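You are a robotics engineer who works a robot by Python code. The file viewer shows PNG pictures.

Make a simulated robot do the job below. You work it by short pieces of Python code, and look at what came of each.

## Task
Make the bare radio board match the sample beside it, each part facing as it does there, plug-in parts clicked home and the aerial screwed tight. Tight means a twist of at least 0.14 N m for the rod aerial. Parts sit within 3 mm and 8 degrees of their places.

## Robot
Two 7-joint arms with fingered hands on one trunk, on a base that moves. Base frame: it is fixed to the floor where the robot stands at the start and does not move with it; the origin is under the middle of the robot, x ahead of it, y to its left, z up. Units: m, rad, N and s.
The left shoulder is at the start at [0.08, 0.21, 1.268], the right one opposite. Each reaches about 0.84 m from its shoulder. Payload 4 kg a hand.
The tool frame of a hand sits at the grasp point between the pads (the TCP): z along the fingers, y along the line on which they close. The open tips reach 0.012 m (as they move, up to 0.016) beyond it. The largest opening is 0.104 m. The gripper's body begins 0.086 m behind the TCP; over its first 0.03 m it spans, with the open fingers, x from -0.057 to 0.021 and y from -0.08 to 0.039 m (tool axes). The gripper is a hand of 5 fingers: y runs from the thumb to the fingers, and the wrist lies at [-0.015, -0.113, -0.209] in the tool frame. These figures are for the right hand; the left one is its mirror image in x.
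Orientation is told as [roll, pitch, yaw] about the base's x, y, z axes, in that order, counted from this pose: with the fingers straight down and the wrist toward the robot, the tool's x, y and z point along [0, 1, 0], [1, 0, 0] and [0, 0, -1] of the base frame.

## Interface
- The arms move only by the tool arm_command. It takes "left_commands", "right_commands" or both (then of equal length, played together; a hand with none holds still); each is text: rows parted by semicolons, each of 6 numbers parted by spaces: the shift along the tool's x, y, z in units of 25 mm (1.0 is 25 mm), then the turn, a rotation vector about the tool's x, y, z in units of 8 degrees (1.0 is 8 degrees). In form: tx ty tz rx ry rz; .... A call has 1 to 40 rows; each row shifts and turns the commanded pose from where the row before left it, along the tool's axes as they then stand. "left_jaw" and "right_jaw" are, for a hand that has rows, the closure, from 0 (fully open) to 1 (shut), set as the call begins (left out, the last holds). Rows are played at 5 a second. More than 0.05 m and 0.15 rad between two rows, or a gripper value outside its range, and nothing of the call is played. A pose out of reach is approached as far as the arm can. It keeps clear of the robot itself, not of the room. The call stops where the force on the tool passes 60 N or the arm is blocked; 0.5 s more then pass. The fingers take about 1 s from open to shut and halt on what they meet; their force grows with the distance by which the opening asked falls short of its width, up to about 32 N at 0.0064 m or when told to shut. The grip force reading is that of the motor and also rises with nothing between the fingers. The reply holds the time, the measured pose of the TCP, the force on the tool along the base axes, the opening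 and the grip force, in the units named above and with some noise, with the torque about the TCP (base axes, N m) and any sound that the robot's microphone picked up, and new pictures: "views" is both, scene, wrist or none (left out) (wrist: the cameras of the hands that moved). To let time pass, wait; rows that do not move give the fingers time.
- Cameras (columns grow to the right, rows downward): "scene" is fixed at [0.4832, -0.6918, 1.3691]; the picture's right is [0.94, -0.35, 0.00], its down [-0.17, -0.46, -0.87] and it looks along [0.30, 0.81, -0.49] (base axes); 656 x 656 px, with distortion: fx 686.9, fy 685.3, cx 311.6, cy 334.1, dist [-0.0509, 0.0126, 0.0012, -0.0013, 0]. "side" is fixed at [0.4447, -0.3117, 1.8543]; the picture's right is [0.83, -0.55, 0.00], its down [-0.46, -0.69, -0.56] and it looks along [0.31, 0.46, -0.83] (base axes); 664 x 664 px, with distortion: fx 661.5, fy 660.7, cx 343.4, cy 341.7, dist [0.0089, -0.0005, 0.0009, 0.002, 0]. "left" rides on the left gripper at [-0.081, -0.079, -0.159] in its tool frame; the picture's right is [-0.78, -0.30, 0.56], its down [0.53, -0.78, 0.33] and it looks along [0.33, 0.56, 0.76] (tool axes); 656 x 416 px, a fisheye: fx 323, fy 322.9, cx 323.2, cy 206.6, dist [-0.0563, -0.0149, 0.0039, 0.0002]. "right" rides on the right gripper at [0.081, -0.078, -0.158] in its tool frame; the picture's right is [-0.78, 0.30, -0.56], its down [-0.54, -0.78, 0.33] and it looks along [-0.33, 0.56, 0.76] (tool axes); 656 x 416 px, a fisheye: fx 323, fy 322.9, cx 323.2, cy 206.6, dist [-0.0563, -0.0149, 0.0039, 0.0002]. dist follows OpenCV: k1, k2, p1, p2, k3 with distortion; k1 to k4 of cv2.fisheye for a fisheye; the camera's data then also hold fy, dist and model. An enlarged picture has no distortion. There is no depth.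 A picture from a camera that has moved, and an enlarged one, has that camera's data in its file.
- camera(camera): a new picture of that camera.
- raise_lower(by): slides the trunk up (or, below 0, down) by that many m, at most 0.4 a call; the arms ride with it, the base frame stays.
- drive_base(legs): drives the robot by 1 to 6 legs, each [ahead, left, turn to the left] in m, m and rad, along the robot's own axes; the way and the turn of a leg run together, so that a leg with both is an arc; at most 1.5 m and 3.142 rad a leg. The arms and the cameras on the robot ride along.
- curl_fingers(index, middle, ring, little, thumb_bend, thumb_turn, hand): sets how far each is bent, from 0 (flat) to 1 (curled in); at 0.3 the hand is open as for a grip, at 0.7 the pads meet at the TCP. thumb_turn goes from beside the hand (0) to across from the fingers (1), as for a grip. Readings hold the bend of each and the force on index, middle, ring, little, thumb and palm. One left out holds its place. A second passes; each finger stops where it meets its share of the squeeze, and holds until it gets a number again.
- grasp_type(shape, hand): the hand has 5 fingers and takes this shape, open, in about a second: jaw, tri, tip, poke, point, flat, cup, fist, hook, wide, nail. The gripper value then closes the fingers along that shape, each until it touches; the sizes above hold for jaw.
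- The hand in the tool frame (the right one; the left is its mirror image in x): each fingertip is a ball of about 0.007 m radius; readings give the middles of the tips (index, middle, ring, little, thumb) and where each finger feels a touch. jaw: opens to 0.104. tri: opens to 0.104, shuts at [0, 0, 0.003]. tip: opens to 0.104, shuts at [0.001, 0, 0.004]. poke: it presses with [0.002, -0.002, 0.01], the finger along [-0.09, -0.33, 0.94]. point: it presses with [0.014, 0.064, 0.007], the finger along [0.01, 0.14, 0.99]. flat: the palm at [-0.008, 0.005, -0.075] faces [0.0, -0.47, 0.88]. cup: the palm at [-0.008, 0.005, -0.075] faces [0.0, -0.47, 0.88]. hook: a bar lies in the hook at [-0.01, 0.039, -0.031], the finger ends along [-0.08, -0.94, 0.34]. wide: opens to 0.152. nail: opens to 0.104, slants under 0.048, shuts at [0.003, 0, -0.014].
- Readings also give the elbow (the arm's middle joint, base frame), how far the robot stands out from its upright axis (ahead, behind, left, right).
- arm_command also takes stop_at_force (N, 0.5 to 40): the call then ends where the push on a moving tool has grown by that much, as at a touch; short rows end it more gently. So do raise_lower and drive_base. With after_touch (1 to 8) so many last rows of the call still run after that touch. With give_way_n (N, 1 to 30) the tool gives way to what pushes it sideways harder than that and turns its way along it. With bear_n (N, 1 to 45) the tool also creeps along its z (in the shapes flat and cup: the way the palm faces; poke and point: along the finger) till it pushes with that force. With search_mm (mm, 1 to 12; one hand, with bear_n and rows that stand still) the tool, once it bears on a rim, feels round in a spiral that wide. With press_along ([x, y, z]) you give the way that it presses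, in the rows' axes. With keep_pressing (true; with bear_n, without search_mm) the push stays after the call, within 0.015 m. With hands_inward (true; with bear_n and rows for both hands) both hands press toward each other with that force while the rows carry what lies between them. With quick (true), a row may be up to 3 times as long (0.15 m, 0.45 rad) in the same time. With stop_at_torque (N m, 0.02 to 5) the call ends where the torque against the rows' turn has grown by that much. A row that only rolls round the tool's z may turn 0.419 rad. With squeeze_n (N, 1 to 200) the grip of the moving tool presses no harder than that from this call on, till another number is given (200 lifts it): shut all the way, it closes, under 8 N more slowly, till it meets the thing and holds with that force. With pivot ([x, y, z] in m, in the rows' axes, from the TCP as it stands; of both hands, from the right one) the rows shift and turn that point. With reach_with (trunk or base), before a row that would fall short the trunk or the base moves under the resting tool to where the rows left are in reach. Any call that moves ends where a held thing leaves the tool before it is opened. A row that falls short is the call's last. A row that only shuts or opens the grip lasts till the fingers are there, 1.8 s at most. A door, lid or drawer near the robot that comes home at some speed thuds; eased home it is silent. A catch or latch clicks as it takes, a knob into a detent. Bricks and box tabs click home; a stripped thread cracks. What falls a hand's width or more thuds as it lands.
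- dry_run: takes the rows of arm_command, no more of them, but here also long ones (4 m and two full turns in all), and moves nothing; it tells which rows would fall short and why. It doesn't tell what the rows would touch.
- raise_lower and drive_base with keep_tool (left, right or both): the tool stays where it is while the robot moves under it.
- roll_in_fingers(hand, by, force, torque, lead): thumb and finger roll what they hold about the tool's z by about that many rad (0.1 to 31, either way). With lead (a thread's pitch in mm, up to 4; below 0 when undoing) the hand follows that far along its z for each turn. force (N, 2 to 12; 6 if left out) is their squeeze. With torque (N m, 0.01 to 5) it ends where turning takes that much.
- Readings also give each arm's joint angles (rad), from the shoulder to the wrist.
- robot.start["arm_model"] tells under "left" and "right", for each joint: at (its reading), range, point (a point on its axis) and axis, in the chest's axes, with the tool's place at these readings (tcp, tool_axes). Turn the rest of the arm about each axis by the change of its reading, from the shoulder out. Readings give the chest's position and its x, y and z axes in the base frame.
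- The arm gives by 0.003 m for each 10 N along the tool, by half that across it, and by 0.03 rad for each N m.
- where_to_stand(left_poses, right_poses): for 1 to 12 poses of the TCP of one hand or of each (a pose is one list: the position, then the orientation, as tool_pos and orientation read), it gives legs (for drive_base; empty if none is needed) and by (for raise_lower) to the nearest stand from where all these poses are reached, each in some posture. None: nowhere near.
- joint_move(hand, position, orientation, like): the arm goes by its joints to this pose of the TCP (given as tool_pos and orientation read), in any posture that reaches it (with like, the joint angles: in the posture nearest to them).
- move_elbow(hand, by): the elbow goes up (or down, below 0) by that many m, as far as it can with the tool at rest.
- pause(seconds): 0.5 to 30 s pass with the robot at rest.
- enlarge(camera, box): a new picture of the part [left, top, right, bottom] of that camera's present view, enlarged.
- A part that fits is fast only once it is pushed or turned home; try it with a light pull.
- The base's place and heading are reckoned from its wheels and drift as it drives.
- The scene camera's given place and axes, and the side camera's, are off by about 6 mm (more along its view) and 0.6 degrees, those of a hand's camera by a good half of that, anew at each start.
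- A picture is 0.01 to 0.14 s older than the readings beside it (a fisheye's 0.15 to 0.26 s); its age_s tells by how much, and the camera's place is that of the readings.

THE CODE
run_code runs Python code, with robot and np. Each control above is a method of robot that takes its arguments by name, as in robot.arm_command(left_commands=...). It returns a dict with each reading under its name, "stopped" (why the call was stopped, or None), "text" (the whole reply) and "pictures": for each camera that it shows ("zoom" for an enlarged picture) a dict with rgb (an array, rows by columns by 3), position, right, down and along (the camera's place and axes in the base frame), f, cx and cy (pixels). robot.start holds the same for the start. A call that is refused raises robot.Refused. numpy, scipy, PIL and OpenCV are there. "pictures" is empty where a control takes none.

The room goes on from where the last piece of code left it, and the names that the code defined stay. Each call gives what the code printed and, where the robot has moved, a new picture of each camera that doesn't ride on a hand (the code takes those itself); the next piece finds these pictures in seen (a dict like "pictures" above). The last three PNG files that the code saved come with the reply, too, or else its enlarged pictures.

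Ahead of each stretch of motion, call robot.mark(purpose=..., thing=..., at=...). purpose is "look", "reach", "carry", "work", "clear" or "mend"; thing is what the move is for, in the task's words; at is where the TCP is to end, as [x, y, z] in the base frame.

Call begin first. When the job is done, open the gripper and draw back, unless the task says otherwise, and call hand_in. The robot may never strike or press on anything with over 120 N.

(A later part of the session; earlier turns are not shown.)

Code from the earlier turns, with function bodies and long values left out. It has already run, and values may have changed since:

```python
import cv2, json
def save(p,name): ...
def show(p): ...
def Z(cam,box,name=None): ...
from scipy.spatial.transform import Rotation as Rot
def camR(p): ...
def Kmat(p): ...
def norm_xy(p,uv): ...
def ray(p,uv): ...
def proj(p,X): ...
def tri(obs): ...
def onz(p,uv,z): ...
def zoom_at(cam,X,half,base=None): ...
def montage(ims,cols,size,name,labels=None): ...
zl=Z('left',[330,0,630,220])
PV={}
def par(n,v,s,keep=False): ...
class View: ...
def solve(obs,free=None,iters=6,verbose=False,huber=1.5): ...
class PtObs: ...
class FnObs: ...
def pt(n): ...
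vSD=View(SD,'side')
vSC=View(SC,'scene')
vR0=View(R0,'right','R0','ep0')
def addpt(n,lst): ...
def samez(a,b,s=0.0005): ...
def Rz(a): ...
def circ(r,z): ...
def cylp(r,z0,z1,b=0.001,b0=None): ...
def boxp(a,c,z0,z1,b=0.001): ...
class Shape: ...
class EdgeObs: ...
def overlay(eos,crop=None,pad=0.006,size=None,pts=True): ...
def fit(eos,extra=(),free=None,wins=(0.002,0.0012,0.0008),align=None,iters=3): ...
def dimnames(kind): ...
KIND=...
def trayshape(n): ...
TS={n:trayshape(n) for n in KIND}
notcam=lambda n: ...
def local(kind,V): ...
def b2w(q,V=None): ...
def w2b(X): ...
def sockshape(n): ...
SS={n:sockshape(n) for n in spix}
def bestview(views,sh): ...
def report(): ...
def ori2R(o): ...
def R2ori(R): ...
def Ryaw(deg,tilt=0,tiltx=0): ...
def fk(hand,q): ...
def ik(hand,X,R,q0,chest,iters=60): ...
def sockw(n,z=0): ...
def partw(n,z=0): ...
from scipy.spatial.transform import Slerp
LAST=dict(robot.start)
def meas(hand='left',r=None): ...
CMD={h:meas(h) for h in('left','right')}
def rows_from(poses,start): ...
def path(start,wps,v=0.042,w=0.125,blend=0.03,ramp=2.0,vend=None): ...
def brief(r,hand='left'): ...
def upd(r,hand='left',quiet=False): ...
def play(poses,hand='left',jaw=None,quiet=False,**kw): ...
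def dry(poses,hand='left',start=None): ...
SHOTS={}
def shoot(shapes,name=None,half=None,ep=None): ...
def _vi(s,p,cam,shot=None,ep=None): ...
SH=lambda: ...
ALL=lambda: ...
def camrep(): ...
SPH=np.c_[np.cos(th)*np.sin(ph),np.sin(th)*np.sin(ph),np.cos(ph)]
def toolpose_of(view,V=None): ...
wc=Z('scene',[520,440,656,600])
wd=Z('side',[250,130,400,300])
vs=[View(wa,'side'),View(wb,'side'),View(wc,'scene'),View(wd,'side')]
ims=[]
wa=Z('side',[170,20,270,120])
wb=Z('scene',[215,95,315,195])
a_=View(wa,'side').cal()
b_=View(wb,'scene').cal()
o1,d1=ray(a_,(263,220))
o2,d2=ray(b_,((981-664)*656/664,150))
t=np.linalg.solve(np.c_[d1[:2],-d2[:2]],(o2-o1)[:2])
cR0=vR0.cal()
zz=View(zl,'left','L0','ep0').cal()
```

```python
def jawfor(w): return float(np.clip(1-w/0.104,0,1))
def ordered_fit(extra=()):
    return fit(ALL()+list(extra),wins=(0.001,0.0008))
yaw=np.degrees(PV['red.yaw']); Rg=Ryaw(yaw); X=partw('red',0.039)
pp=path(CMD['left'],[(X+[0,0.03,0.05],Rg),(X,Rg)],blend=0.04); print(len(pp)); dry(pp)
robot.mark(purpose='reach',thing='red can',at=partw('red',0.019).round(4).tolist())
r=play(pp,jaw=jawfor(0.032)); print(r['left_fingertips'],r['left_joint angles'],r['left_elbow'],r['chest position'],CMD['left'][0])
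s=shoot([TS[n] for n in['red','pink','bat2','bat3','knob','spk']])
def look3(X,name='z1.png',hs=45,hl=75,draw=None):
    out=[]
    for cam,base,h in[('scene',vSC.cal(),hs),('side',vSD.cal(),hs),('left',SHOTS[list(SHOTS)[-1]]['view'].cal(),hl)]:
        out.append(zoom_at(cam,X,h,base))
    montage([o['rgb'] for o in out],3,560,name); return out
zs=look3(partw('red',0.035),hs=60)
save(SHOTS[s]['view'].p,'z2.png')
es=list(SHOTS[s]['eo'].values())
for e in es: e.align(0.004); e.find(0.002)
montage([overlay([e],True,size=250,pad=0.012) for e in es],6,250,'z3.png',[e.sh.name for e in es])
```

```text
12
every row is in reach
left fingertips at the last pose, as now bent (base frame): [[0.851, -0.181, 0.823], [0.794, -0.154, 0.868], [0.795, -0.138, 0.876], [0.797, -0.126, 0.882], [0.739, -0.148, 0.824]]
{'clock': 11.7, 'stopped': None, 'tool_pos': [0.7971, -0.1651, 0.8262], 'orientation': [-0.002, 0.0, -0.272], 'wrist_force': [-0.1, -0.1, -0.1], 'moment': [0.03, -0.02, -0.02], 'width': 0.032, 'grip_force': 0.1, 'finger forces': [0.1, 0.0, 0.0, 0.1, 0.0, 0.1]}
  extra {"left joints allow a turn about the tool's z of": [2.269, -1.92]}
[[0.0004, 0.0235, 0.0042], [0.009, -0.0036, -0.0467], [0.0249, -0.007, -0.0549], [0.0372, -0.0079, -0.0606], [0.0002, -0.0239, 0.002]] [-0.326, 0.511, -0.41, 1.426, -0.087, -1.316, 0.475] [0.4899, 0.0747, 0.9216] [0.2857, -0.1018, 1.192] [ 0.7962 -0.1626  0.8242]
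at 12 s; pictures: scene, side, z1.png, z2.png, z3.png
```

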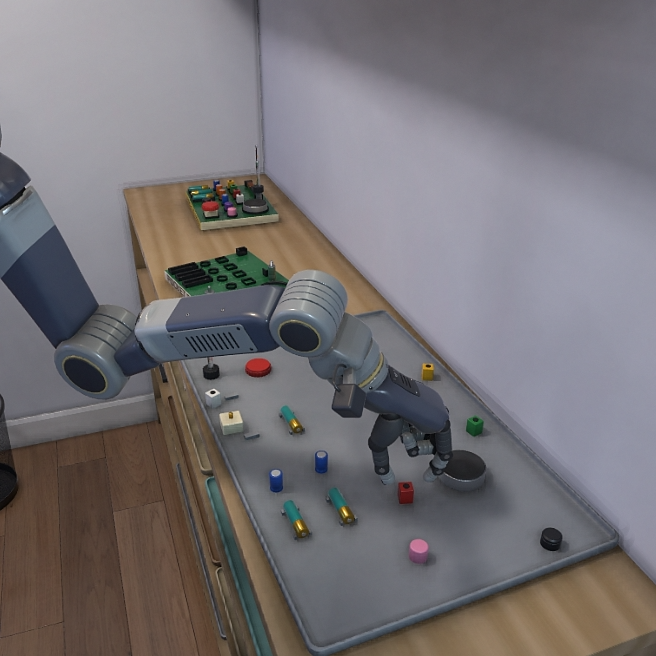

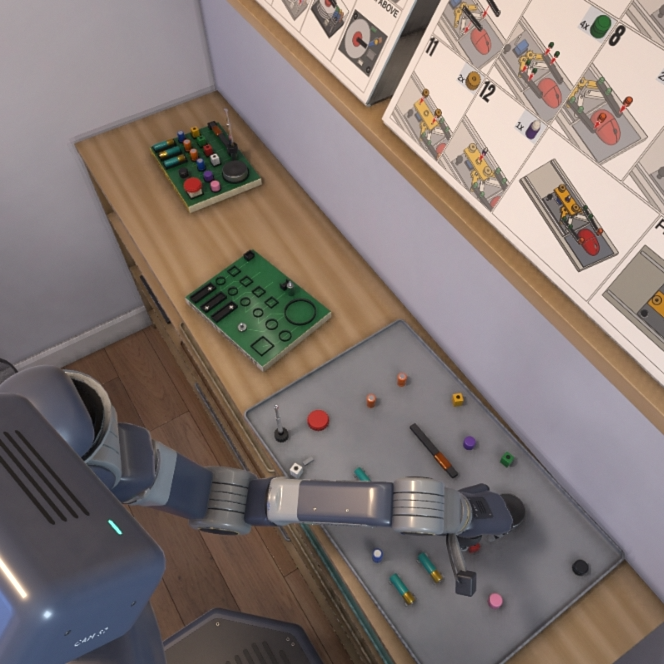

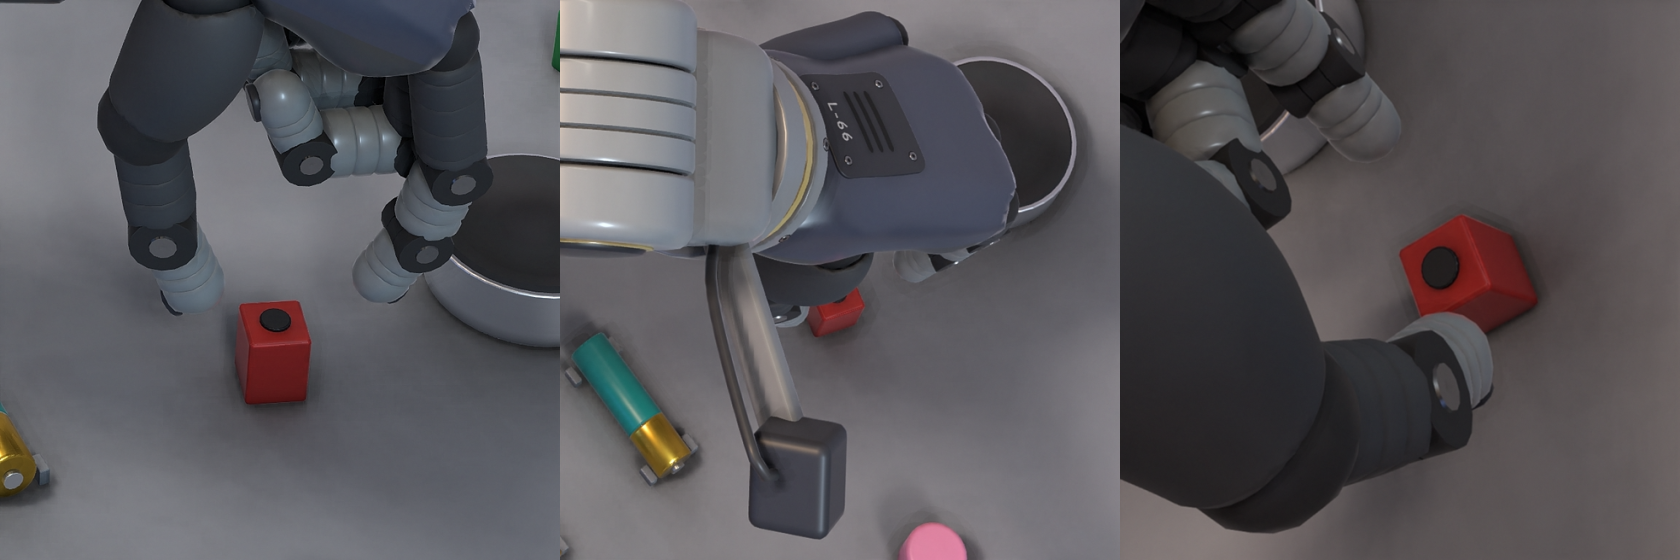

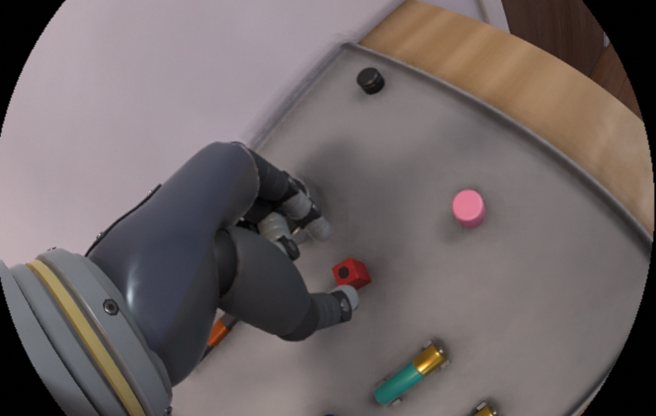

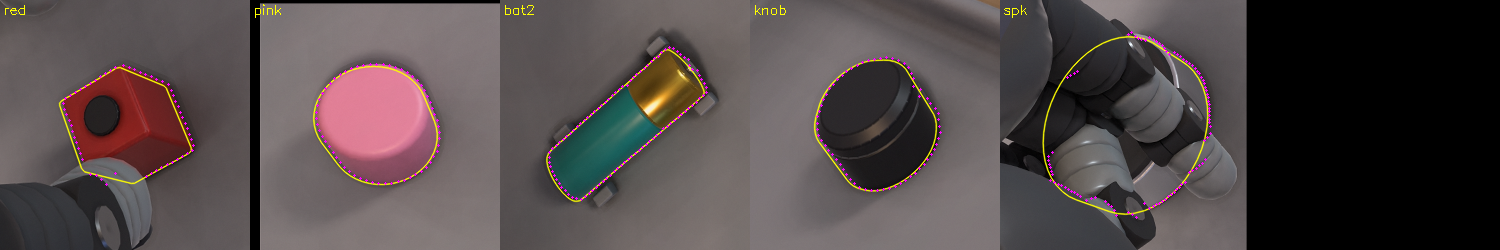

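```python
del SHOTS[s]['eo']['spk']
MP=np.array([-0.0813,-0.0786,-0.1582])
sd=ordered_fit(); camrep(); report()
print({n:round(sd[n]*1e3,2) for n in['tray.z','brd.x','brd.y','brd.z','brd.b','or1.x','or1.y']})
v=SHOTS[s]['view']; Xt,Rt=toolpose_of(v); print('shot tool',Xt,R2ori(Rt),'pic',v.o0-Rt@MP,'read',meas()[0],'cmd',CMD['left'][0])
for i in range(3): print(robot.camera(camera='left')['pictures']['left']['position'])
tips=np.array(LAST['left_fingertips']); ims=[]
for cam,z in zip(['scene','side','left'],zs):
    vv=View(z,cam,s if cam=='left' else None)
    es=[EdgeObs(vv,Shape('tip',lambda V,c=Xt+Rt@tips[i],r=r_:c+r*SPH,[])) for i,r_ in((0,0.007),(4,0.0077))]+[EdgeObs(vv,TS['red'])]
    ims.append(overlay(es,True,size=560,pad=0.01))
montage(ims,3,560,'z1.png')
print('can in tool',Rt.T@(partw('red',0.015)-Xt))
```

```text
side [  8.0618  -0.8054 -12.1226] [-0.1991  0.1836 -0.3848]
scene [2.1871 2.5062 1.5411] [ 0.6022  0.3693 -0.0948]
left [-2.2815  1.8234  2.4187] [ 0.0885  0.0769 -0.135 ]
S0 [ 0.7815 -0.0913  0.7127] [ 0.031  -0.0553 -0.0021]
S1 [-0.6778  0.2463 -0.5765] [ 0.0224  0.0185 -0.0587]
S2 [-0.0461  0.0665 -0.0288] [-0.0201  0.0023  0.0082]
cap 7.96 25.25; tr 10.07 18.19; spk 28.26 18.12; knob 11.0 16.24; dial 19.72 11.34; nut 12.35 13.7; can 15.82 20.94; tun 27.74 17.68; bat 6.96 49.07; fer 12.75 117.9; 
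tray.z 0.7843778039149425 brd [np.float64(0.7482), np.float64(0.4531), np.float64(0.8011), np.float64(0.2023)] 11.591599180948858 0.18302423975391244 0.2392453332737602
or1 0.8121 0.1442 0.0; or2 0.886 0.1492 0.0; bl1 0.7219 -0.0783 -0.0; bl2 0.6587 -0.0909 0.0; yel 0.9457 0.0585 -25.1; grn 0.9416 -0.081 12.5; red 0.7964 -0.1628 -15.7; wht 0.6273 0.1052 22.4; pur 0.9083 -0.0201 0.0; pink 0.7694 -0.247 0.0; spk 0.8802 -0.1507 -0.0; knob 0.915 -0.2831 -0.0; dial 0.7124 0.169 -0.0; nut 0.6414 0.1801 -0.0; tun 0.6378 0.0434 -4.6; bat1 0.7173 0.0251 -87.0; bat2 0.7183 -0.1516 -89.7; bat3 0.6621 -0.1531 -88.5; fer 0.8492 0.0067 -88.6; 
c1 -13.57 98.99; c2 -13.61 59.86; c3 -13.61 20.77; c4 -13.62 -18.4; q1 22.59 99.07; q2 22.58 59.97; q3 22.58 20.86; q4 22.55 -18.32; t1 -13.65 -59.57; t2 -13.65 -98.64; sp 46.6 -77.57; tu -60.75 -84.51; h1 -59.73 99.08; h2 -59.74 65.03; h3 -59.75 30.88; f1 70.84 105.9; f2 70.74 -8.13; post 66.5 -29.63; pot -59.99 -24.65; 
{'tray.z': np.float64(3.01), 'brd.x': np.float64(2.91), 'brd.y': np.float64(2.74), 'brd.z': np.float64(3.0), 'brd.b': np.float64(0.62), 'or1.x': np.float64(2.6), 'or1.y': np.float64(2.45)}
shot tool [ 0.7977 -0.1662  0.8254] [ 0.0012 -0.0012 -0.2725] pic [ 0.7977 -0.1663  0.8254] read [ 0.7971 -0.1651  0.8262] cmd [ 0.7962 -0.1626  0.8242]
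[ 0.6999 -0.2236  0.9834]
[ 0.6999 -0.2236  0.9834]
[ 0.6999 -0.2236  0.9834]
can in tool [ 0.0029 -0.0022  0.026 ]
at 12 s; pictures: z1.png
```

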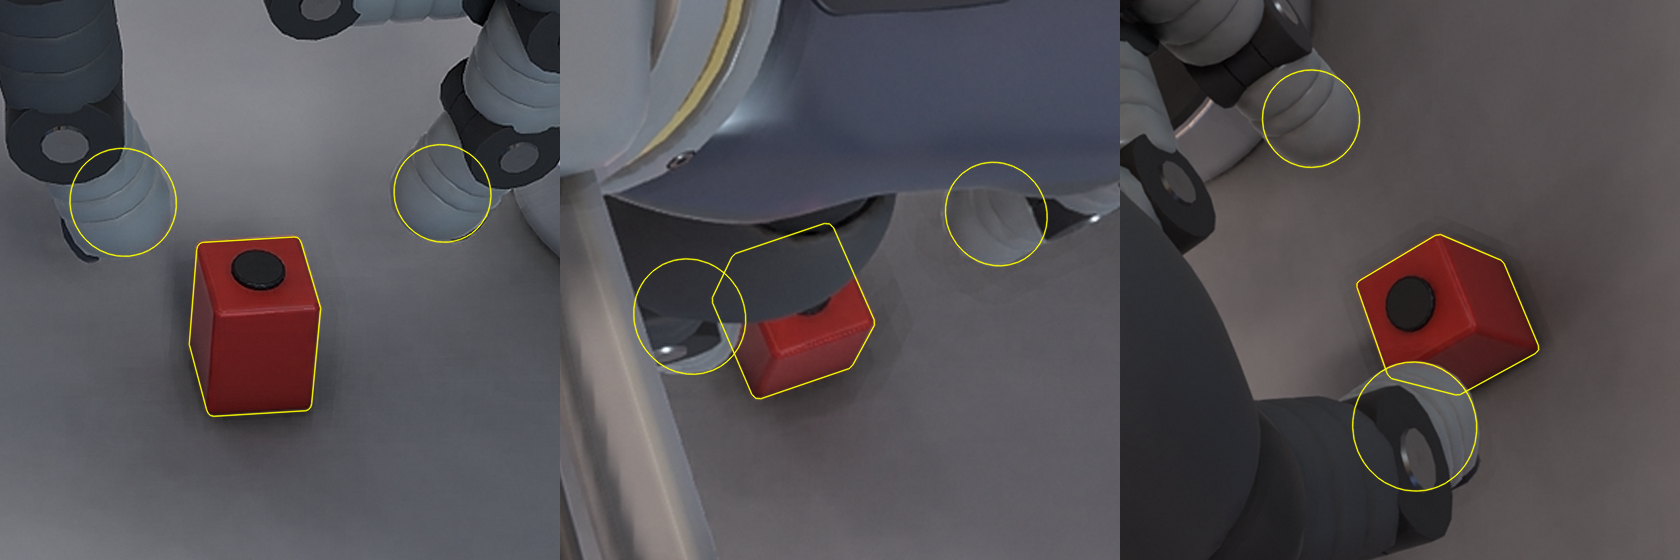

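```python
PIN=np.array([0.0003,0.0,0.003])
def tcp_for(P,R): return np.asarray(P)-R@PIN
def sync(s):
    Xt,Rt=toolpose_of(SHOTS[s]['view']); print('sync: actual-cmd',((Xt-CMD['left'][0])*1e3).round(1),'rot',np.degrees(Rot.from_matrix(Rt@CMD['left'][1].T).as_rotvec()).round(2)); CMD['left']=(Xt,CMD['left'][1])
def hold(n=1): return [(CMD['left'][0].copy(),CMD['left'][1].copy())]*n
sync(s)
Rg=Ryaw(np.degrees(PV['red.yaw']),0,-3); G=tcp_for(partw('red',0.0148),Rg)
r=play(path(CMD['left'],[(G,Rg)],v=0.012,ramp=1.2))
r=play(hold(),jaw=1.0,squeeze_n=20); print(r['left_fingertips'],G); print(r['text'][-600:])
s=shoot([TS[n] for n in['pink','bat2','knob']])
zs=look3(partw('red',0.03),hs=60)
```

```text
sync: actual-cmd [ 1.4 -3.6  1.2] rot [ 0.05 -0.08  0.08]
{'clock': 12.9, 'stopped': None, 'tool_pos': [0.7939, -0.1595, 0.8029], 'orientation': [0.002, -0.047, -0.272], 'wrist_force': [-0.3, 0.8, 0.8], 'moment': [0.0, -0.01, 0.0], 'width': 0.0321, 'grip_force': 0.0, 'finger forces': [0.0, 0.1, 0.0, 0.0, 0.0, 0.0]}
  extra {"left joints allow a turn about the tool's z of": [2.269, -1.92]}
{'clock': 14.6, 'stopped': None, 'tool_pos': [0.794, -0.1595, 0.8031], 'orientation': [0.002, -0.047, -0.272], 'wrist_force': [0.6, -0.5, -0.5], 'moment': [0.04, -0.01, 0.0], 'width': 0.0097, 'grip_force': 20.2, 'finger forces': [19.2, 0.0, 0.0, 0.1, 19.2, 0.1]}
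  extra {'left_mean force': [-0.25, -0.03, 0.03], 'left_touch': [[-0.0005, 0.0058, 0.0037], None, None, None, [-0.0007, -0.0091, 0.0027]], 'right_mean force': [0.15, 0.2, 0.07], "left joints allow a turn about the tool's z of": [2.269, -1.92]}
[[-0.0019, 0.0095, 0.0041], [0.0092, -0.0044, -0.0523], [0.0248, -0.0069, -0.0597], [0.0362, -0.0077, -0.0669], [-0.0006, -0.0136, 0.0019]] [ 0.7961 -0.1631  0.8022]
0.0, 0.0, 0.0]
right_fingertips: [[0.0053, 0.0582, 0.003], [-0.0114, 0.0589, 0.0035], [-0.0276, 0.0594, -0.0006], [-0.0431, 0.0577, -0.0188], [0.0002, -0.0588, 0.0016]]
right_joint angles: [1.096, -0.349, 0.358, 1.883, 0.752, -1.374, -1.335]
right_elbow: [0.314, -0.1984, 0.9168]
left joints allow a turn about the tool's z of: [2.269, -1.92]
trunk travel left (down, up): [-0.567, 0.273]
robot x, y, heading: [0.2835, -0.1036, -0.004]
stands out: [0.552, 0.27, 0.29, 0.468]
chest position: [0.2856, -0.1018, 1.192]
chest axes: [[1.0, -0.0009, -0.0014], [0.0009, 1.0, 0.0006], [0.0014, -0.0006, 1.0]]
at 15 s; pictures: scene, side, z1.png
```

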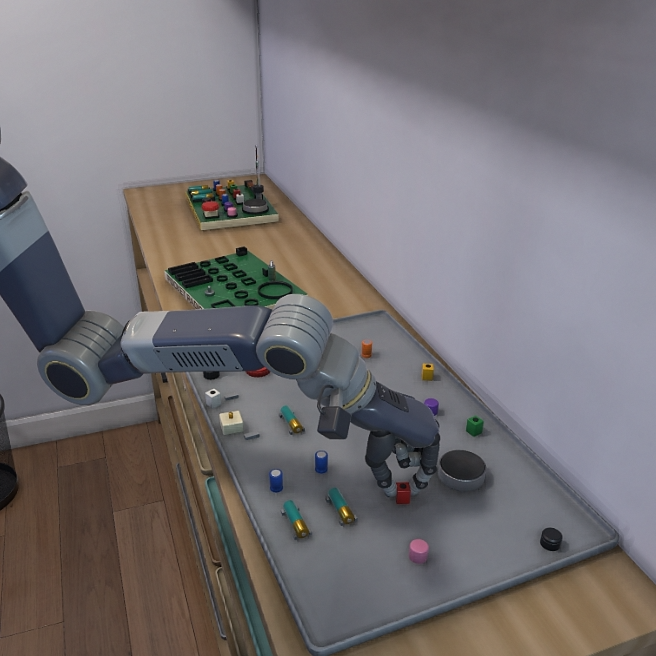

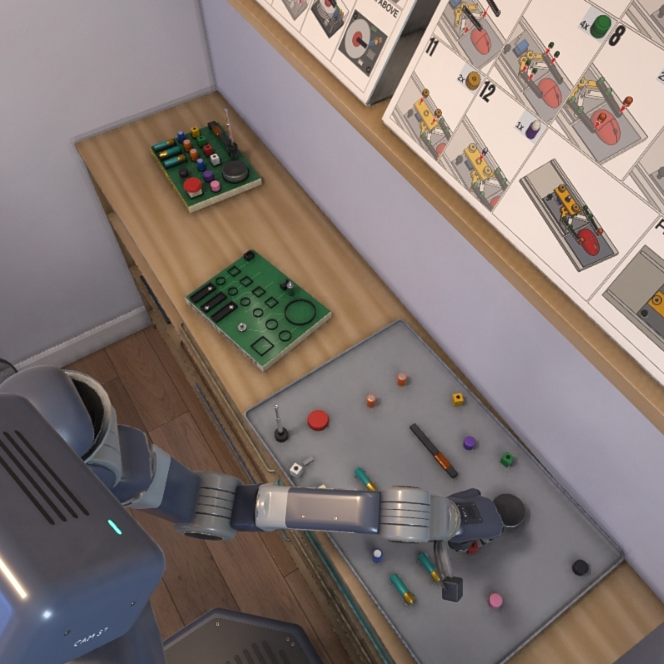

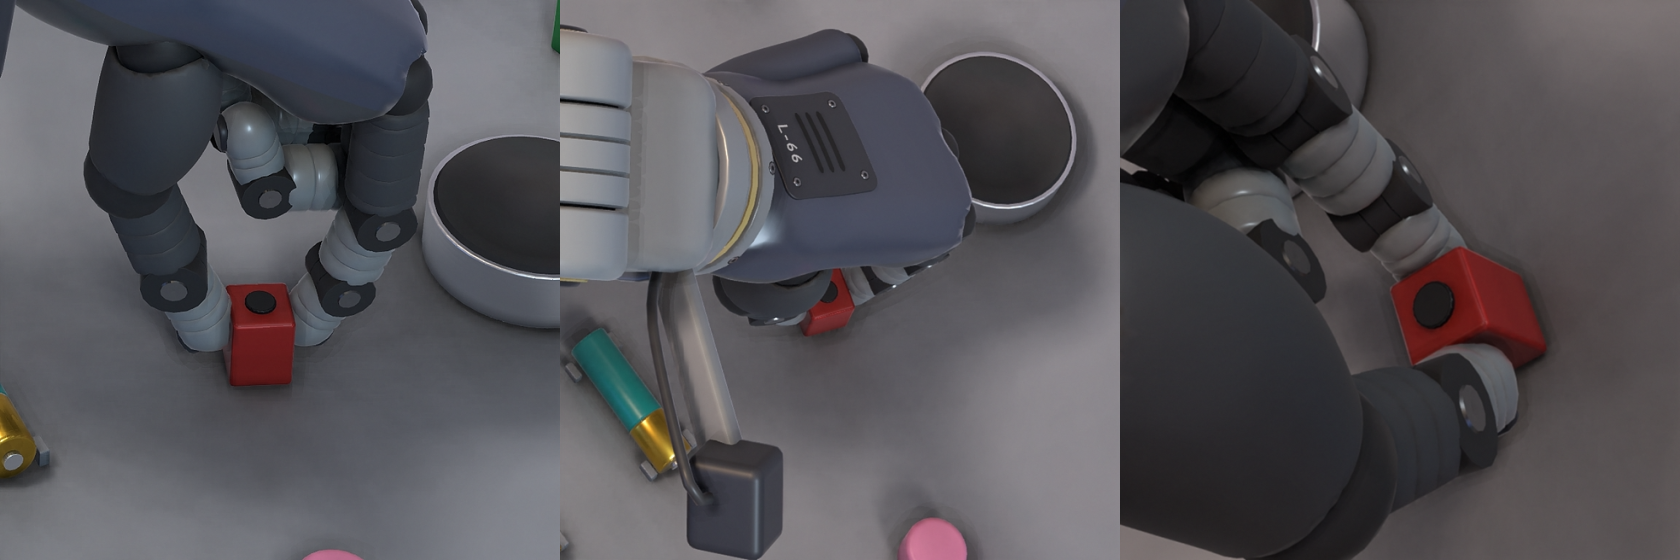

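```python
CMD['left']=(G-np.array([1.4,-3.6,1.2])*1e-3+np.array([-0.0003,0,0.0013]),CMD['left'][1])
sd=ordered_fit(); Xt,Rt=toolpose_of(SHOTS[s]['view']); print('shot',Xt,'cmd',CMD['left'][0],np.degrees(Rot.from_matrix(Rt@CMD['left'][1].T).as_rotvec()))
def finger_caps(w,yc=-0.0015):
    a=yc-w/2; b=yc+w/2
    th=[((0,a-0.006,0.002),0.0080),((0,a-0.014,-0.015),0.0095),((0,min(a-0.026,-0.036),-0.042),0.012),((0,-0.03,-0.09),0.017)]
    ix=[((-0.001,b+0.0055,0.004),0.0074),((-0.001,b+0.016,-0.010),0.0085),((-0.002,max(b+0.025,0.032),-0.028),0.009),((-0.008,0.03,-0.075),0.011)]
    out=[]
    for ch in(th,ix):
        for (p,r),(q,r2) in zip(ch,ch[1:]):
            for t in np.linspace(0,1,8): out.append(np.r_[np.array(p)*(1-t)+np.array(q)*t,r*(1-t)+r2*t])
    return np.array(out)
def occl(view,Xt,Rt,w,margin=0.0008):
    S=finger_caps(w); C=S[:,:3]@Rt.T+Xt; o=view.pose()[1]
    def keep(p,N,X):
        d=X-o; L=np.linalg.norm(d,axis=1); d=d/L[:,None]; t=np.minimum((C-o)@d.T,L[None])
        dist=np.linalg.norm(o+t[...,None]*d[None]-C[:,None],axis=-1)
        return (dist>S[:,3:]+margin).all(0)
    return keep
def heldshape(n,X0,R0,st=0.003,sr=0.08):
    k=KIND[n]
    for i in range(3): par(f'H.t{i}',0,st); par(f'H.r{i}',0,sr)
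    c=np.array([0,0,{'bat':PV['bat.a'],'fer':0.004}.get(k,PV[k+'.h']*0.7)]); Lp=local(k,PV)
    if k=='spk': Lp=Lp
    def pose(V):
        R=cv2.Rodrigues(np.array([V[f'H.r{i}'] for i in range(3)]))[0]@R0
        return X0+R0@c+[V[f'H.t{i}'] for i in range(3)]-R@c,R
    def fn(V): X,R=pose(V); return Lp@R.T+X
    sh=Shape(n,fn,[f'H.{a}{i}' for a in 'tr' for i in range(3)]); sh.pose=pose
    return sh
WID={'cap':0.016,'can':0.016,'tr':0.020,'spk':0.0565,'knob':0.022,'dial':0.039,'nut':0.024,'tun':0.028,'bat':0.014,'fer':0.0125}
def fitheld(n,s,X0,R0,cams=('left','scene','side'),w=None,name='z1.png',align=0.003,st=0.003,sr=0.08,extra=None):
    Xt,Rt=toolpose_of(SHOTS[s]['view']); sh=heldshape(n,X0,R0,st,sr); es=[]
    for cam in cams:
        base={'left':SHOTS[s]['view'],'scene':vSC,'side':vSD}[cam]; uv=base.proj(sh.fn(PV)); h=max(32,(uv.max(0)-uv.min(0)).max()/2+22)
        v=View(zoom_at(cam,sh.fn(PV).mean(0)-[0,0,0.003],h,base.cal()),cam,s if cam=='left' else None)
        es.append(EdgeObs(v,sh,keep=occl(v,Xt,Rt,w or WID[KIND[n]]),step=0.0008))
    sd=fit(es,free=lambda a:a.startswith('H.'),align=align,wins=(0.002,0.0012,0.0008,0.0006))
    X,R=sh.pose(PV)
    ims=[overlay([e]+[EdgeObs(e.v,x) for x in(extra or [])],True,size=520,pad=0.008) for e in es]; montage(ims,len(ims),520,name)
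    print('held',n,'base',X,'tilt/yaw',np.degrees(Rot.from_matrix(R).as_euler('xyz')).round(1),'in tool mm',(Rt.T@(X-Xt)*1e3).round(1),'sd',[round(sd[f'H.t{i}']*1e3,2) for i in range(3)],[round(np.degrees(sd[f'H.r{i}']),1) for i in range(3)])
    return X,R,Rt.T@(X-Xt),Rt.T@R
X,R,hp,hR=fitheld('red',s,partw('red')+[-0.003,0,0],Rz(PV['red.yaw']),cams=('left','scene'))
```

```text
shot [ 0.794  -0.1602  0.8027] cmd [ 0.7944 -0.1595  0.8023] [0.0918 0.0677 0.0964]
held red base [ 0.7934 -0.162   0.7849] tilt/yaw [  0.2  -0.8 -17.1] in tool mm [-1.9 -1.  17.8] sd [np.float64(0.19), np.float64(0.17), np.float64(0.25)] [np.float64(0.9), np.float64(0.8), np.float64(0.9)]
at 15 s; pictures: z1.png
```

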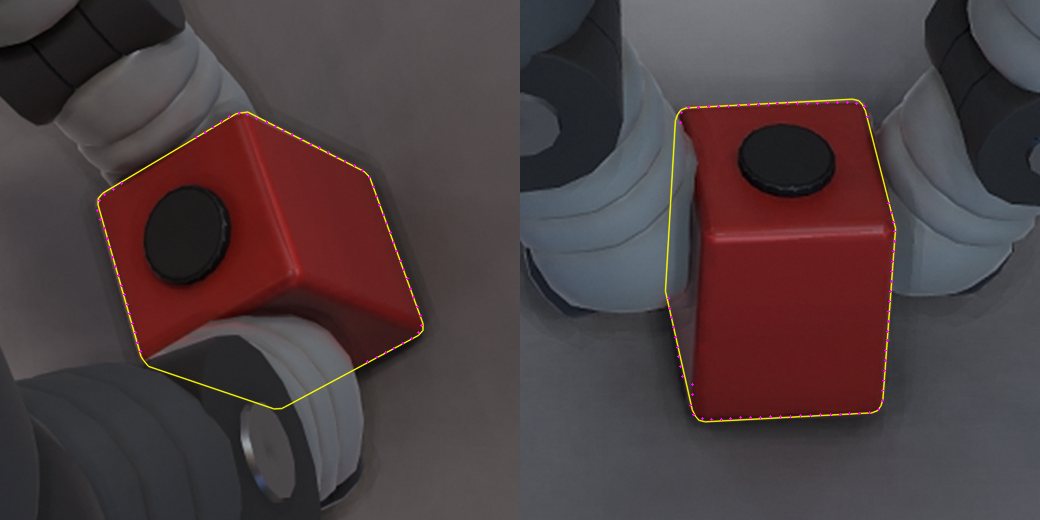

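```python
def path(start,wps,v=0.044,w=0.125,blend=0.03,ramp=2.5,ramp1=4.5):
    P=[np.array(start[0],float)]+[np.array(a[0],float) for a in wps]; Rs=[start[1]]+[a[1] for a in wps]
    L=np.r_[0,np.cumsum([np.linalg.norm(b-a) for a,b in zip(P,P[1:])])]+np.arange(len(P))*1e-7
    kn=[i for i,R in enumerate(Rs) if R is not None]
    rv=Slerp(L[kn],Rot.from_matrix([Rs[i] for i in kn])); Rs=[rv(min(l,L[kn[-1]])).as_matrix() for l in L]
    rv=Slerp(np.arange(len(P)),Rot.from_matrix(Rs)); P=np.array(P); n=len(P)-1; seg=np.diff(L)
    lin=lambda u:np.array([np.interp(u,np.arange(n+1),P[:,k]) for k in range(3)])
    U=np.linspace(0,n,n*200+1); X=lin(U).T
    for i in range(1,n):
        b0=min(blend,0.5*seg[i-1] if i>1 else 0.6*seg[0]); b1=min(blend,0.5*seg[i] if i<n-1 else 0.6*seg[i]); u0,u1=i-b0/seg[i-1],i+b1/seg[i]
        m=(U>u0)&(U<u1); s=np.where(U[m]<i,0.5*(U[m]-u0)/(i-u0),0.5+0.5*(U[m]-i)/(u1-i))[:,None]
        X[m]=(1-s)**2*lin(u0)+2*s*(1-s)*P[i]+s**2*lin(u1)
    Q=rv(U); c=np.r_[0,np.cumsum(np.maximum(np.linalg.norm(np.diff(X,axis=0),axis=1)/v,(Q[:-1].inv()*Q[1:]).magnitude()/w))]+np.arange(len(U))*1e-12
    T=c[-1]
    for N in range(1,200):
        k=np.arange(N)+0.5; sp=np.minimum(1,np.minimum(k/ramp,((N-k)/ramp1)**1.4))
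        if sp.sum()>=T: break
    u=np.interp(np.cumsum(sp)/sp.sum()*T,c,U); u[-1]=n
    return [(np.array([np.interp(a,U,X[:,k]) for k in range(3)]),rv(min(a,n)).as_matrix()) for a in u]
def short(G,R=None,v=0.012): return path(CMD['left'],[(G,CMD['left'][1] if R is None else R)],v=v,ramp=1.2,ramp1=2)
UP=np.array([0,0,1.0])
def arc(G,Rg,zt=0.885,up=0.035,down=0.035,via=(),**kw):
    A,RA=CMD['left']; G=np.array(G); d=G-A; d[2]=0; L=np.linalg.norm(d); e=d/max(L,1e-6); k=min(0.07,L*0.3)
    w=[(A+UP*up,RA)]
    if via: 
        w+=[(np.array(x,float),R) for x,R in via]
    else: w+=[(np.r_[(A+e*k)[:2],max(zt,A[2]+up)],None),(np.r_[(G-e*k)[:2],max(zt,G[2]+down)],None)]
    w+=[(G+UP*down,Rg),(G,Rg)]
    if up==0: w=w[1:]
    return path(CMD['left'],w,**kw)
def tool_for(Xp,Rp,hp,hR): Rt=Rp@hR.T; return np.array(Xp)-Rt@hp,Rt
Rp=Rz(PV['brd.yaw']); G,Rg=tool_for(sockw('q3',0.010),Rp,hp,hR); print(G,R2ori(Rg))
pp=arc(G,Rg); print(len(pp),[round(np.linalg.norm(b[0]-a[0])*1e3) for a,b in zip(pp,pp[1:])]); dry(pp)
robot.mark(purpose='carry',thing='red can',at=(G-[0,0,0.01]).round(4).tolist())
r=play(pp); print(r['left_elbow'],r['chest position'])
s=shoot([SS[n] for n in['q4','t1','t2','sp','tu','c4','post']])
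save(SHOTS[s]['view'].p,'z2.png')
es=list(SHOTS[s]['eo'].values())
for e in es: e.align(0.004); e.find(0.002)
montage([overlay([e],True,size=230,pad=0.012) for e in es],7,230,'z3.png',[e.sh.name for e in es])
zs=look3(sockw('q3',0.02),hs=45)
```

```text
[0.767  0.4799 0.8288] [-0.0016 -0.0368  0.2269]
21 [25, 41, 41, 41, 42, 42, 42, 42, 42, 42, 42, 42, 42, 42, 42, 42, 29, 18, 9, 2]
every row is in reach
left fingertips at the last pose, as now bent (base frame): [[0.777, 0.479, 0.825], [0.759, 0.486, 0.88], [0.752, 0.501, 0.888], [0.748, 0.512, 0.895], [0.753, 0.476, 0.826]]
{'clock': 19.9, 'stopped': None, 'tool_pos': [0.7668, 0.4785, 0.8268], 'orientation': [0.0, -0.04, 0.224], 'wrist_force': [0.9, 0.2, 0.4], 'moment': [-0.01, 0.0, 0.01], 'width': 0.0097, 'grip_force': 20.0, 'finger forces': [19.0, 0.0, 0.0, 0.1, 18.9, 0.0]}
  extra {'left_touch': [[-0.0015, 0.007, 0.0042], None, None, None, [-0.0014, -0.0089, 0.0028]], "left joints allow a turn about the tool's z of": [1.047, -2.443]}
[0.4839, 0.2273, 0.9417] [0.2856, -0.0988, 1.1928]
at 20 s; pictures: scene, side, z2.png, z3.png, z1.png
```

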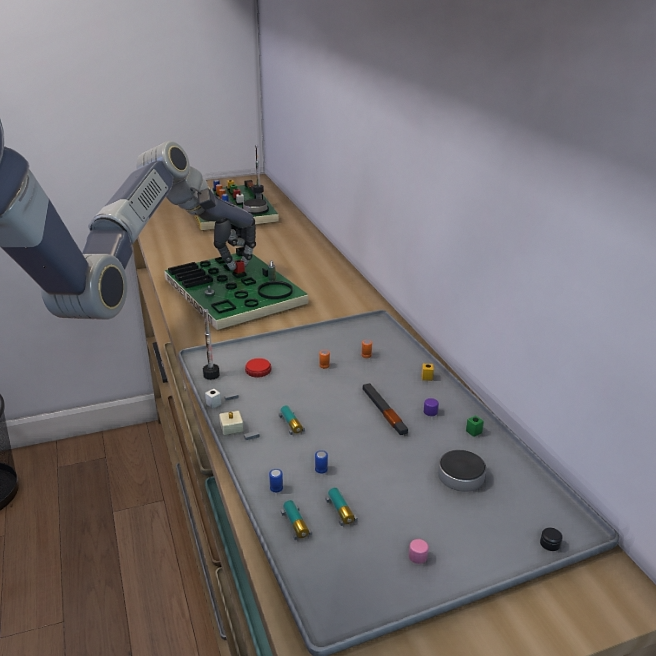

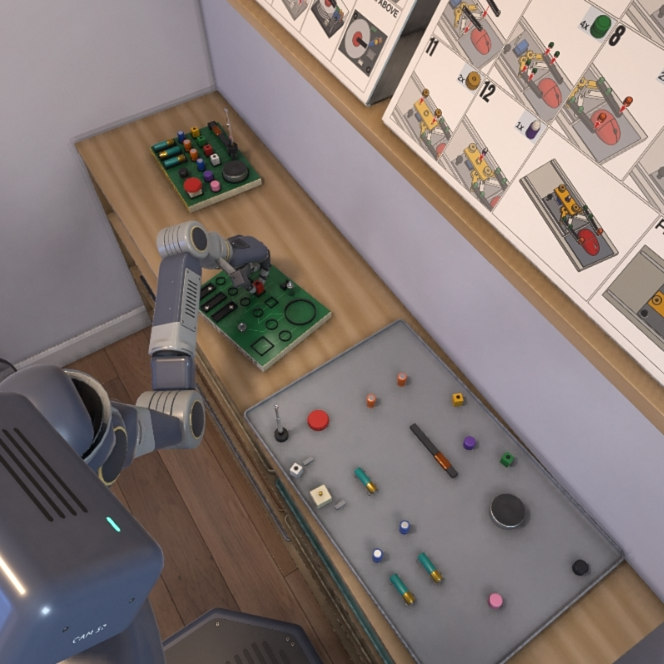

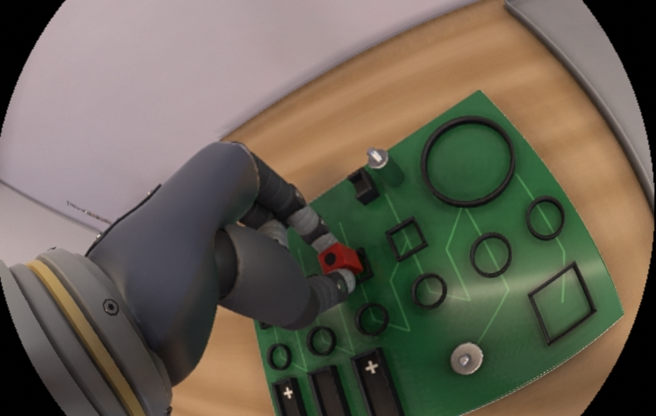

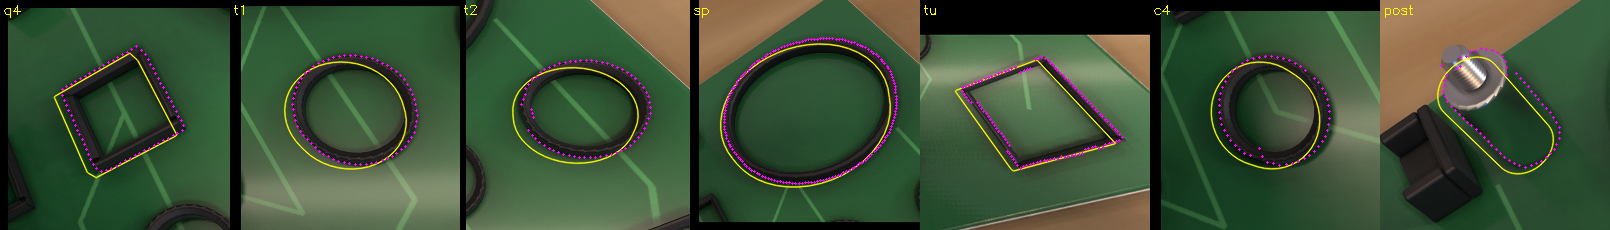

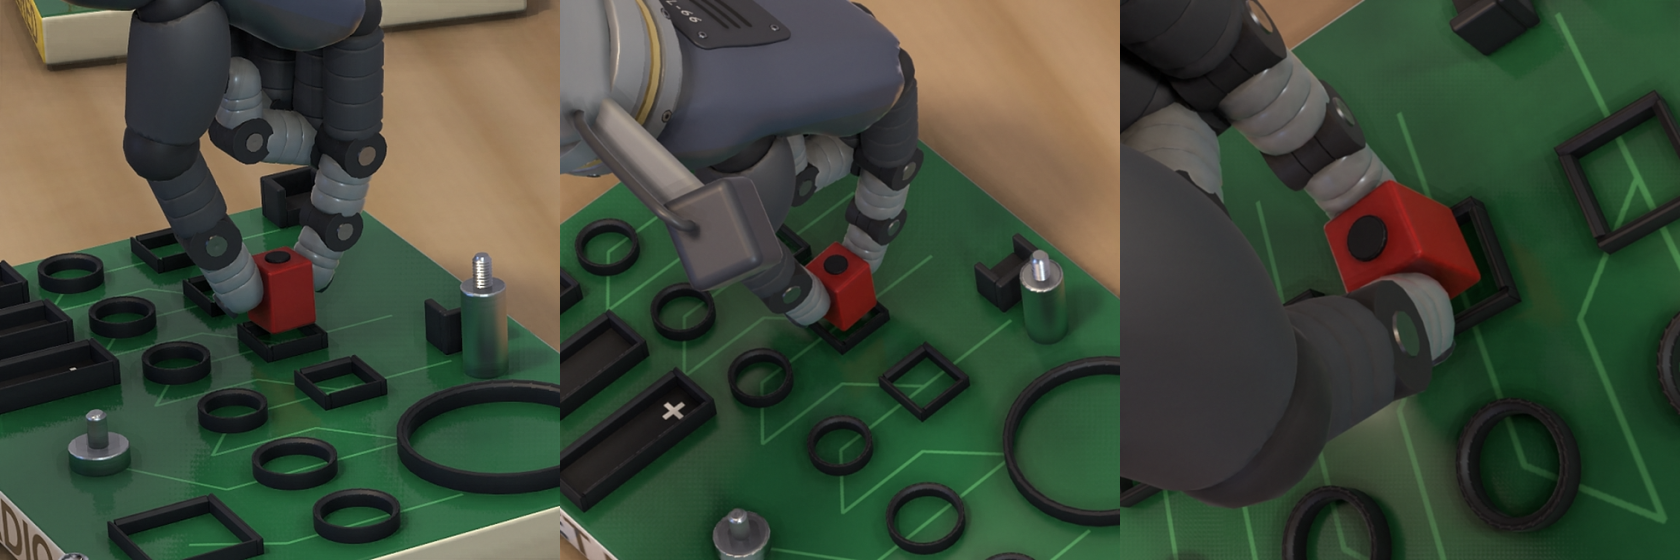

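```python
del SHOTS[s]['eo']['post']
for e in SH():e.robust0=False
solve(ALL(),iters=3)
for e in SH():e.robust0=True
sd=ordered_fit(); camrep(); report()
def offs(s):
    Xt,Rt=toolpose_of(SHOTS[s]['view']); print('shot',Xt,'actual-cmd mm',((Xt-CMD['left'][0])*1e3).round(1),'rot',np.degrees(Rot.from_matrix(Rt@CMD['left'][1].T).as_rotvec()).round(2)); return Xt,Rt
Xt,Rt=offs(s)
X,R,hp,hR=fitheld('red',s,Xt+Rt@hp,Rt@hR,extra=[SS['q3']])
print('from socket (board axes, mm)',(w2b(X)-w2b(sockw('q3')))*1e3,'yaw',np.degrees(PV['brd.yaw']))
```

```text
side [ 9.6173 -0.6397 -9.2387] [-0.1993  0.1558 -0.4518]
scene [2.864  2.3184 3.7621] [ 0.5972  0.3102 -0.1349]
left [-2.0755  0.3738  3.2312] [ 0.0237  0.0639 -0.2079]
S0 [ 1.1599 -0.2839  0.7958] [ 0.0419 -0.0793  0.0232]
S1 [-0.4263 -0.0467 -0.678 ] [ 0.034  -0.0066 -0.0327]
S2 [-0.6802  0.5403 -0.4432] [0.0065 0.0574 0.001 ]
S3 [-0.0015 -0.7198 -0.4409] [-0.0644 -0.0055  0.0309]
S4 [-0.0749  0.6215  0.8155] [-0.0078  0.0196 -0.0868]
cap 7.93 25.18; tr 10.05 18.17; spk 28.16 18.05; knob 10.96 16.22; dial 19.65 11.34; nut 12.32 13.64; can 15.76 20.88; tun 27.66 17.6; bat 6.94 48.92; fer 12.69 117.46; 
tray.z 0.7854293868984568 brd [np.float64(0.7501), np.float64(0.4507), np.float64(0.8021), np.float64(0.201)] 11.517937784251615 0.18241356002154654 0.23850175343277893
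or1 0.8134 0.1427 0.0; or2 0.887 0.1476 0.0; bl1 0.7232 -0.0789 0.0; bl2 0.6601 -0.0914 0.0; yel 0.9464 0.0571 -25.2; grn 0.9422 -0.0819 12.4; red 0.7973 -0.1633 -15.8; wht 0.6292 0.1041 22.4; pur 0.909 -0.0212 0.0; pink 0.7703 -0.2472 0.0; spk 0.8809 -0.1513 -0.0; knob 0.9153 -0.2833 -0.0; dial 0.714 0.1676 0.0; nut 0.6433 0.1788 -0.0; tun 0.6395 0.0425 -4.7; bat1 0.7187 0.0241 -87.0; bat2 0.7195 -0.152 -89.8; bat3 0.6635 -0.1534 -88.6; fer 0.8502 0.0057 -88.6; 
c1 -13.51 98.68; c2 -13.56 59.67; c3 -13.56 20.7; c4 -13.58 -18.33; q1 22.53 98.76; q2 22.51 59.78; q3 22.5 20.8; q4 22.46 -18.29; t1 -13.59 -59.34; t2 -13.59 -98.32; sp 46.43 -77.31; tu -60.52 -84.25; h1 -59.53 98.77; h2 -59.54 64.82; h3 -59.55 30.79; f1 70.6 105.56; f2 70.5 -8.11; post 66.27 -29.54; pot -59.8 -24.58; 
shot [0.7665 0.4796 0.8274] actual-cmd mm [-0.5 -0.3 -1.3] rot [ 0.26 -0.17 -0.1 ]
held red base [0.7683 0.4757 0.8092] tilt/yaw [-1.5  0.3 15. ] in tool mm [-4.3  0.2 18.3] sd [np.float64(0.13), np.float64(0.2), np.float64(0.16)] [np.float64(0.9), np.float64(0.7), np.float64(1.1)]
from socket (board axes, mm) [ 0.3812 -0.0041  7.044 ] yaw 11.517937784251615
at 20 s; pictures: z1.png
```

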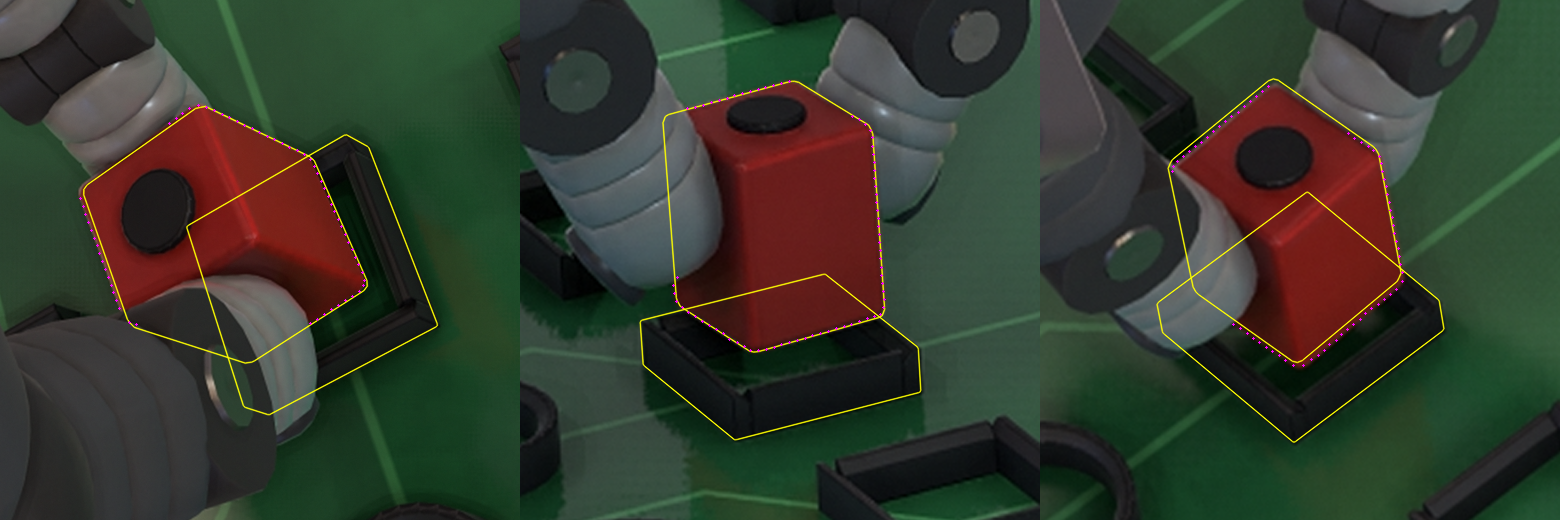

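```python
def sound(r):
    ls=[l for l in r['text'].split('\n') if not l.startswith(('left_','right_','chest','trunk','robot x','stands','clock','left joints','right joints'))]
    print('  >>',ls)
A,RA=CMD['left']; Q=Rz(np.radians(-1.8)); c=X.copy()
A2=c+Q@(A-c)+Rz(PV['brd.yaw'])@np.array([-0.0003,0,0]); R2=Q@RA
pp=[(A2-UP*d,R2) for d in np.r_[0.001,0.003,0.005,0.007,np.arange(0.0085,0.0161,0.0015)]]
robot.mark(purpose='work',thing='red can',at=(A2-UP*0.007).round(4).tolist())
r=play(pp,stop_at_force=18); sound(r)
s=shoot([])
zs=look3(sockw('q3',0.012),hs=30,hl=55)
```

```text
{'clock': 22.1, 'stopped': None, 'tool_pos': [0.7661, 0.4788, 0.8194], 'orientation': [0.001, -0.046, 0.199], 'wrist_force': [-0.3, 1.3, 8.7], 'moment': [-0.02, 0.02, 0.02], 'width': 0.0096, 'grip_force': 19.7, 'finger forces': [20.4, 0.1, 0.0, 0.1, 20.0, 0.0]}
  extra {'left_touch': [[-0.0022, 0.0065, 0.0048], None, None, None, [-0.0006, -0.0091, 0.0031]], "left joints allow a turn about the tool's z of": [1.047, -2.443], 'heard': 'snap'}
  >> ['heard: snap']
at 22 s; pictures: scene, side, z1.png
```

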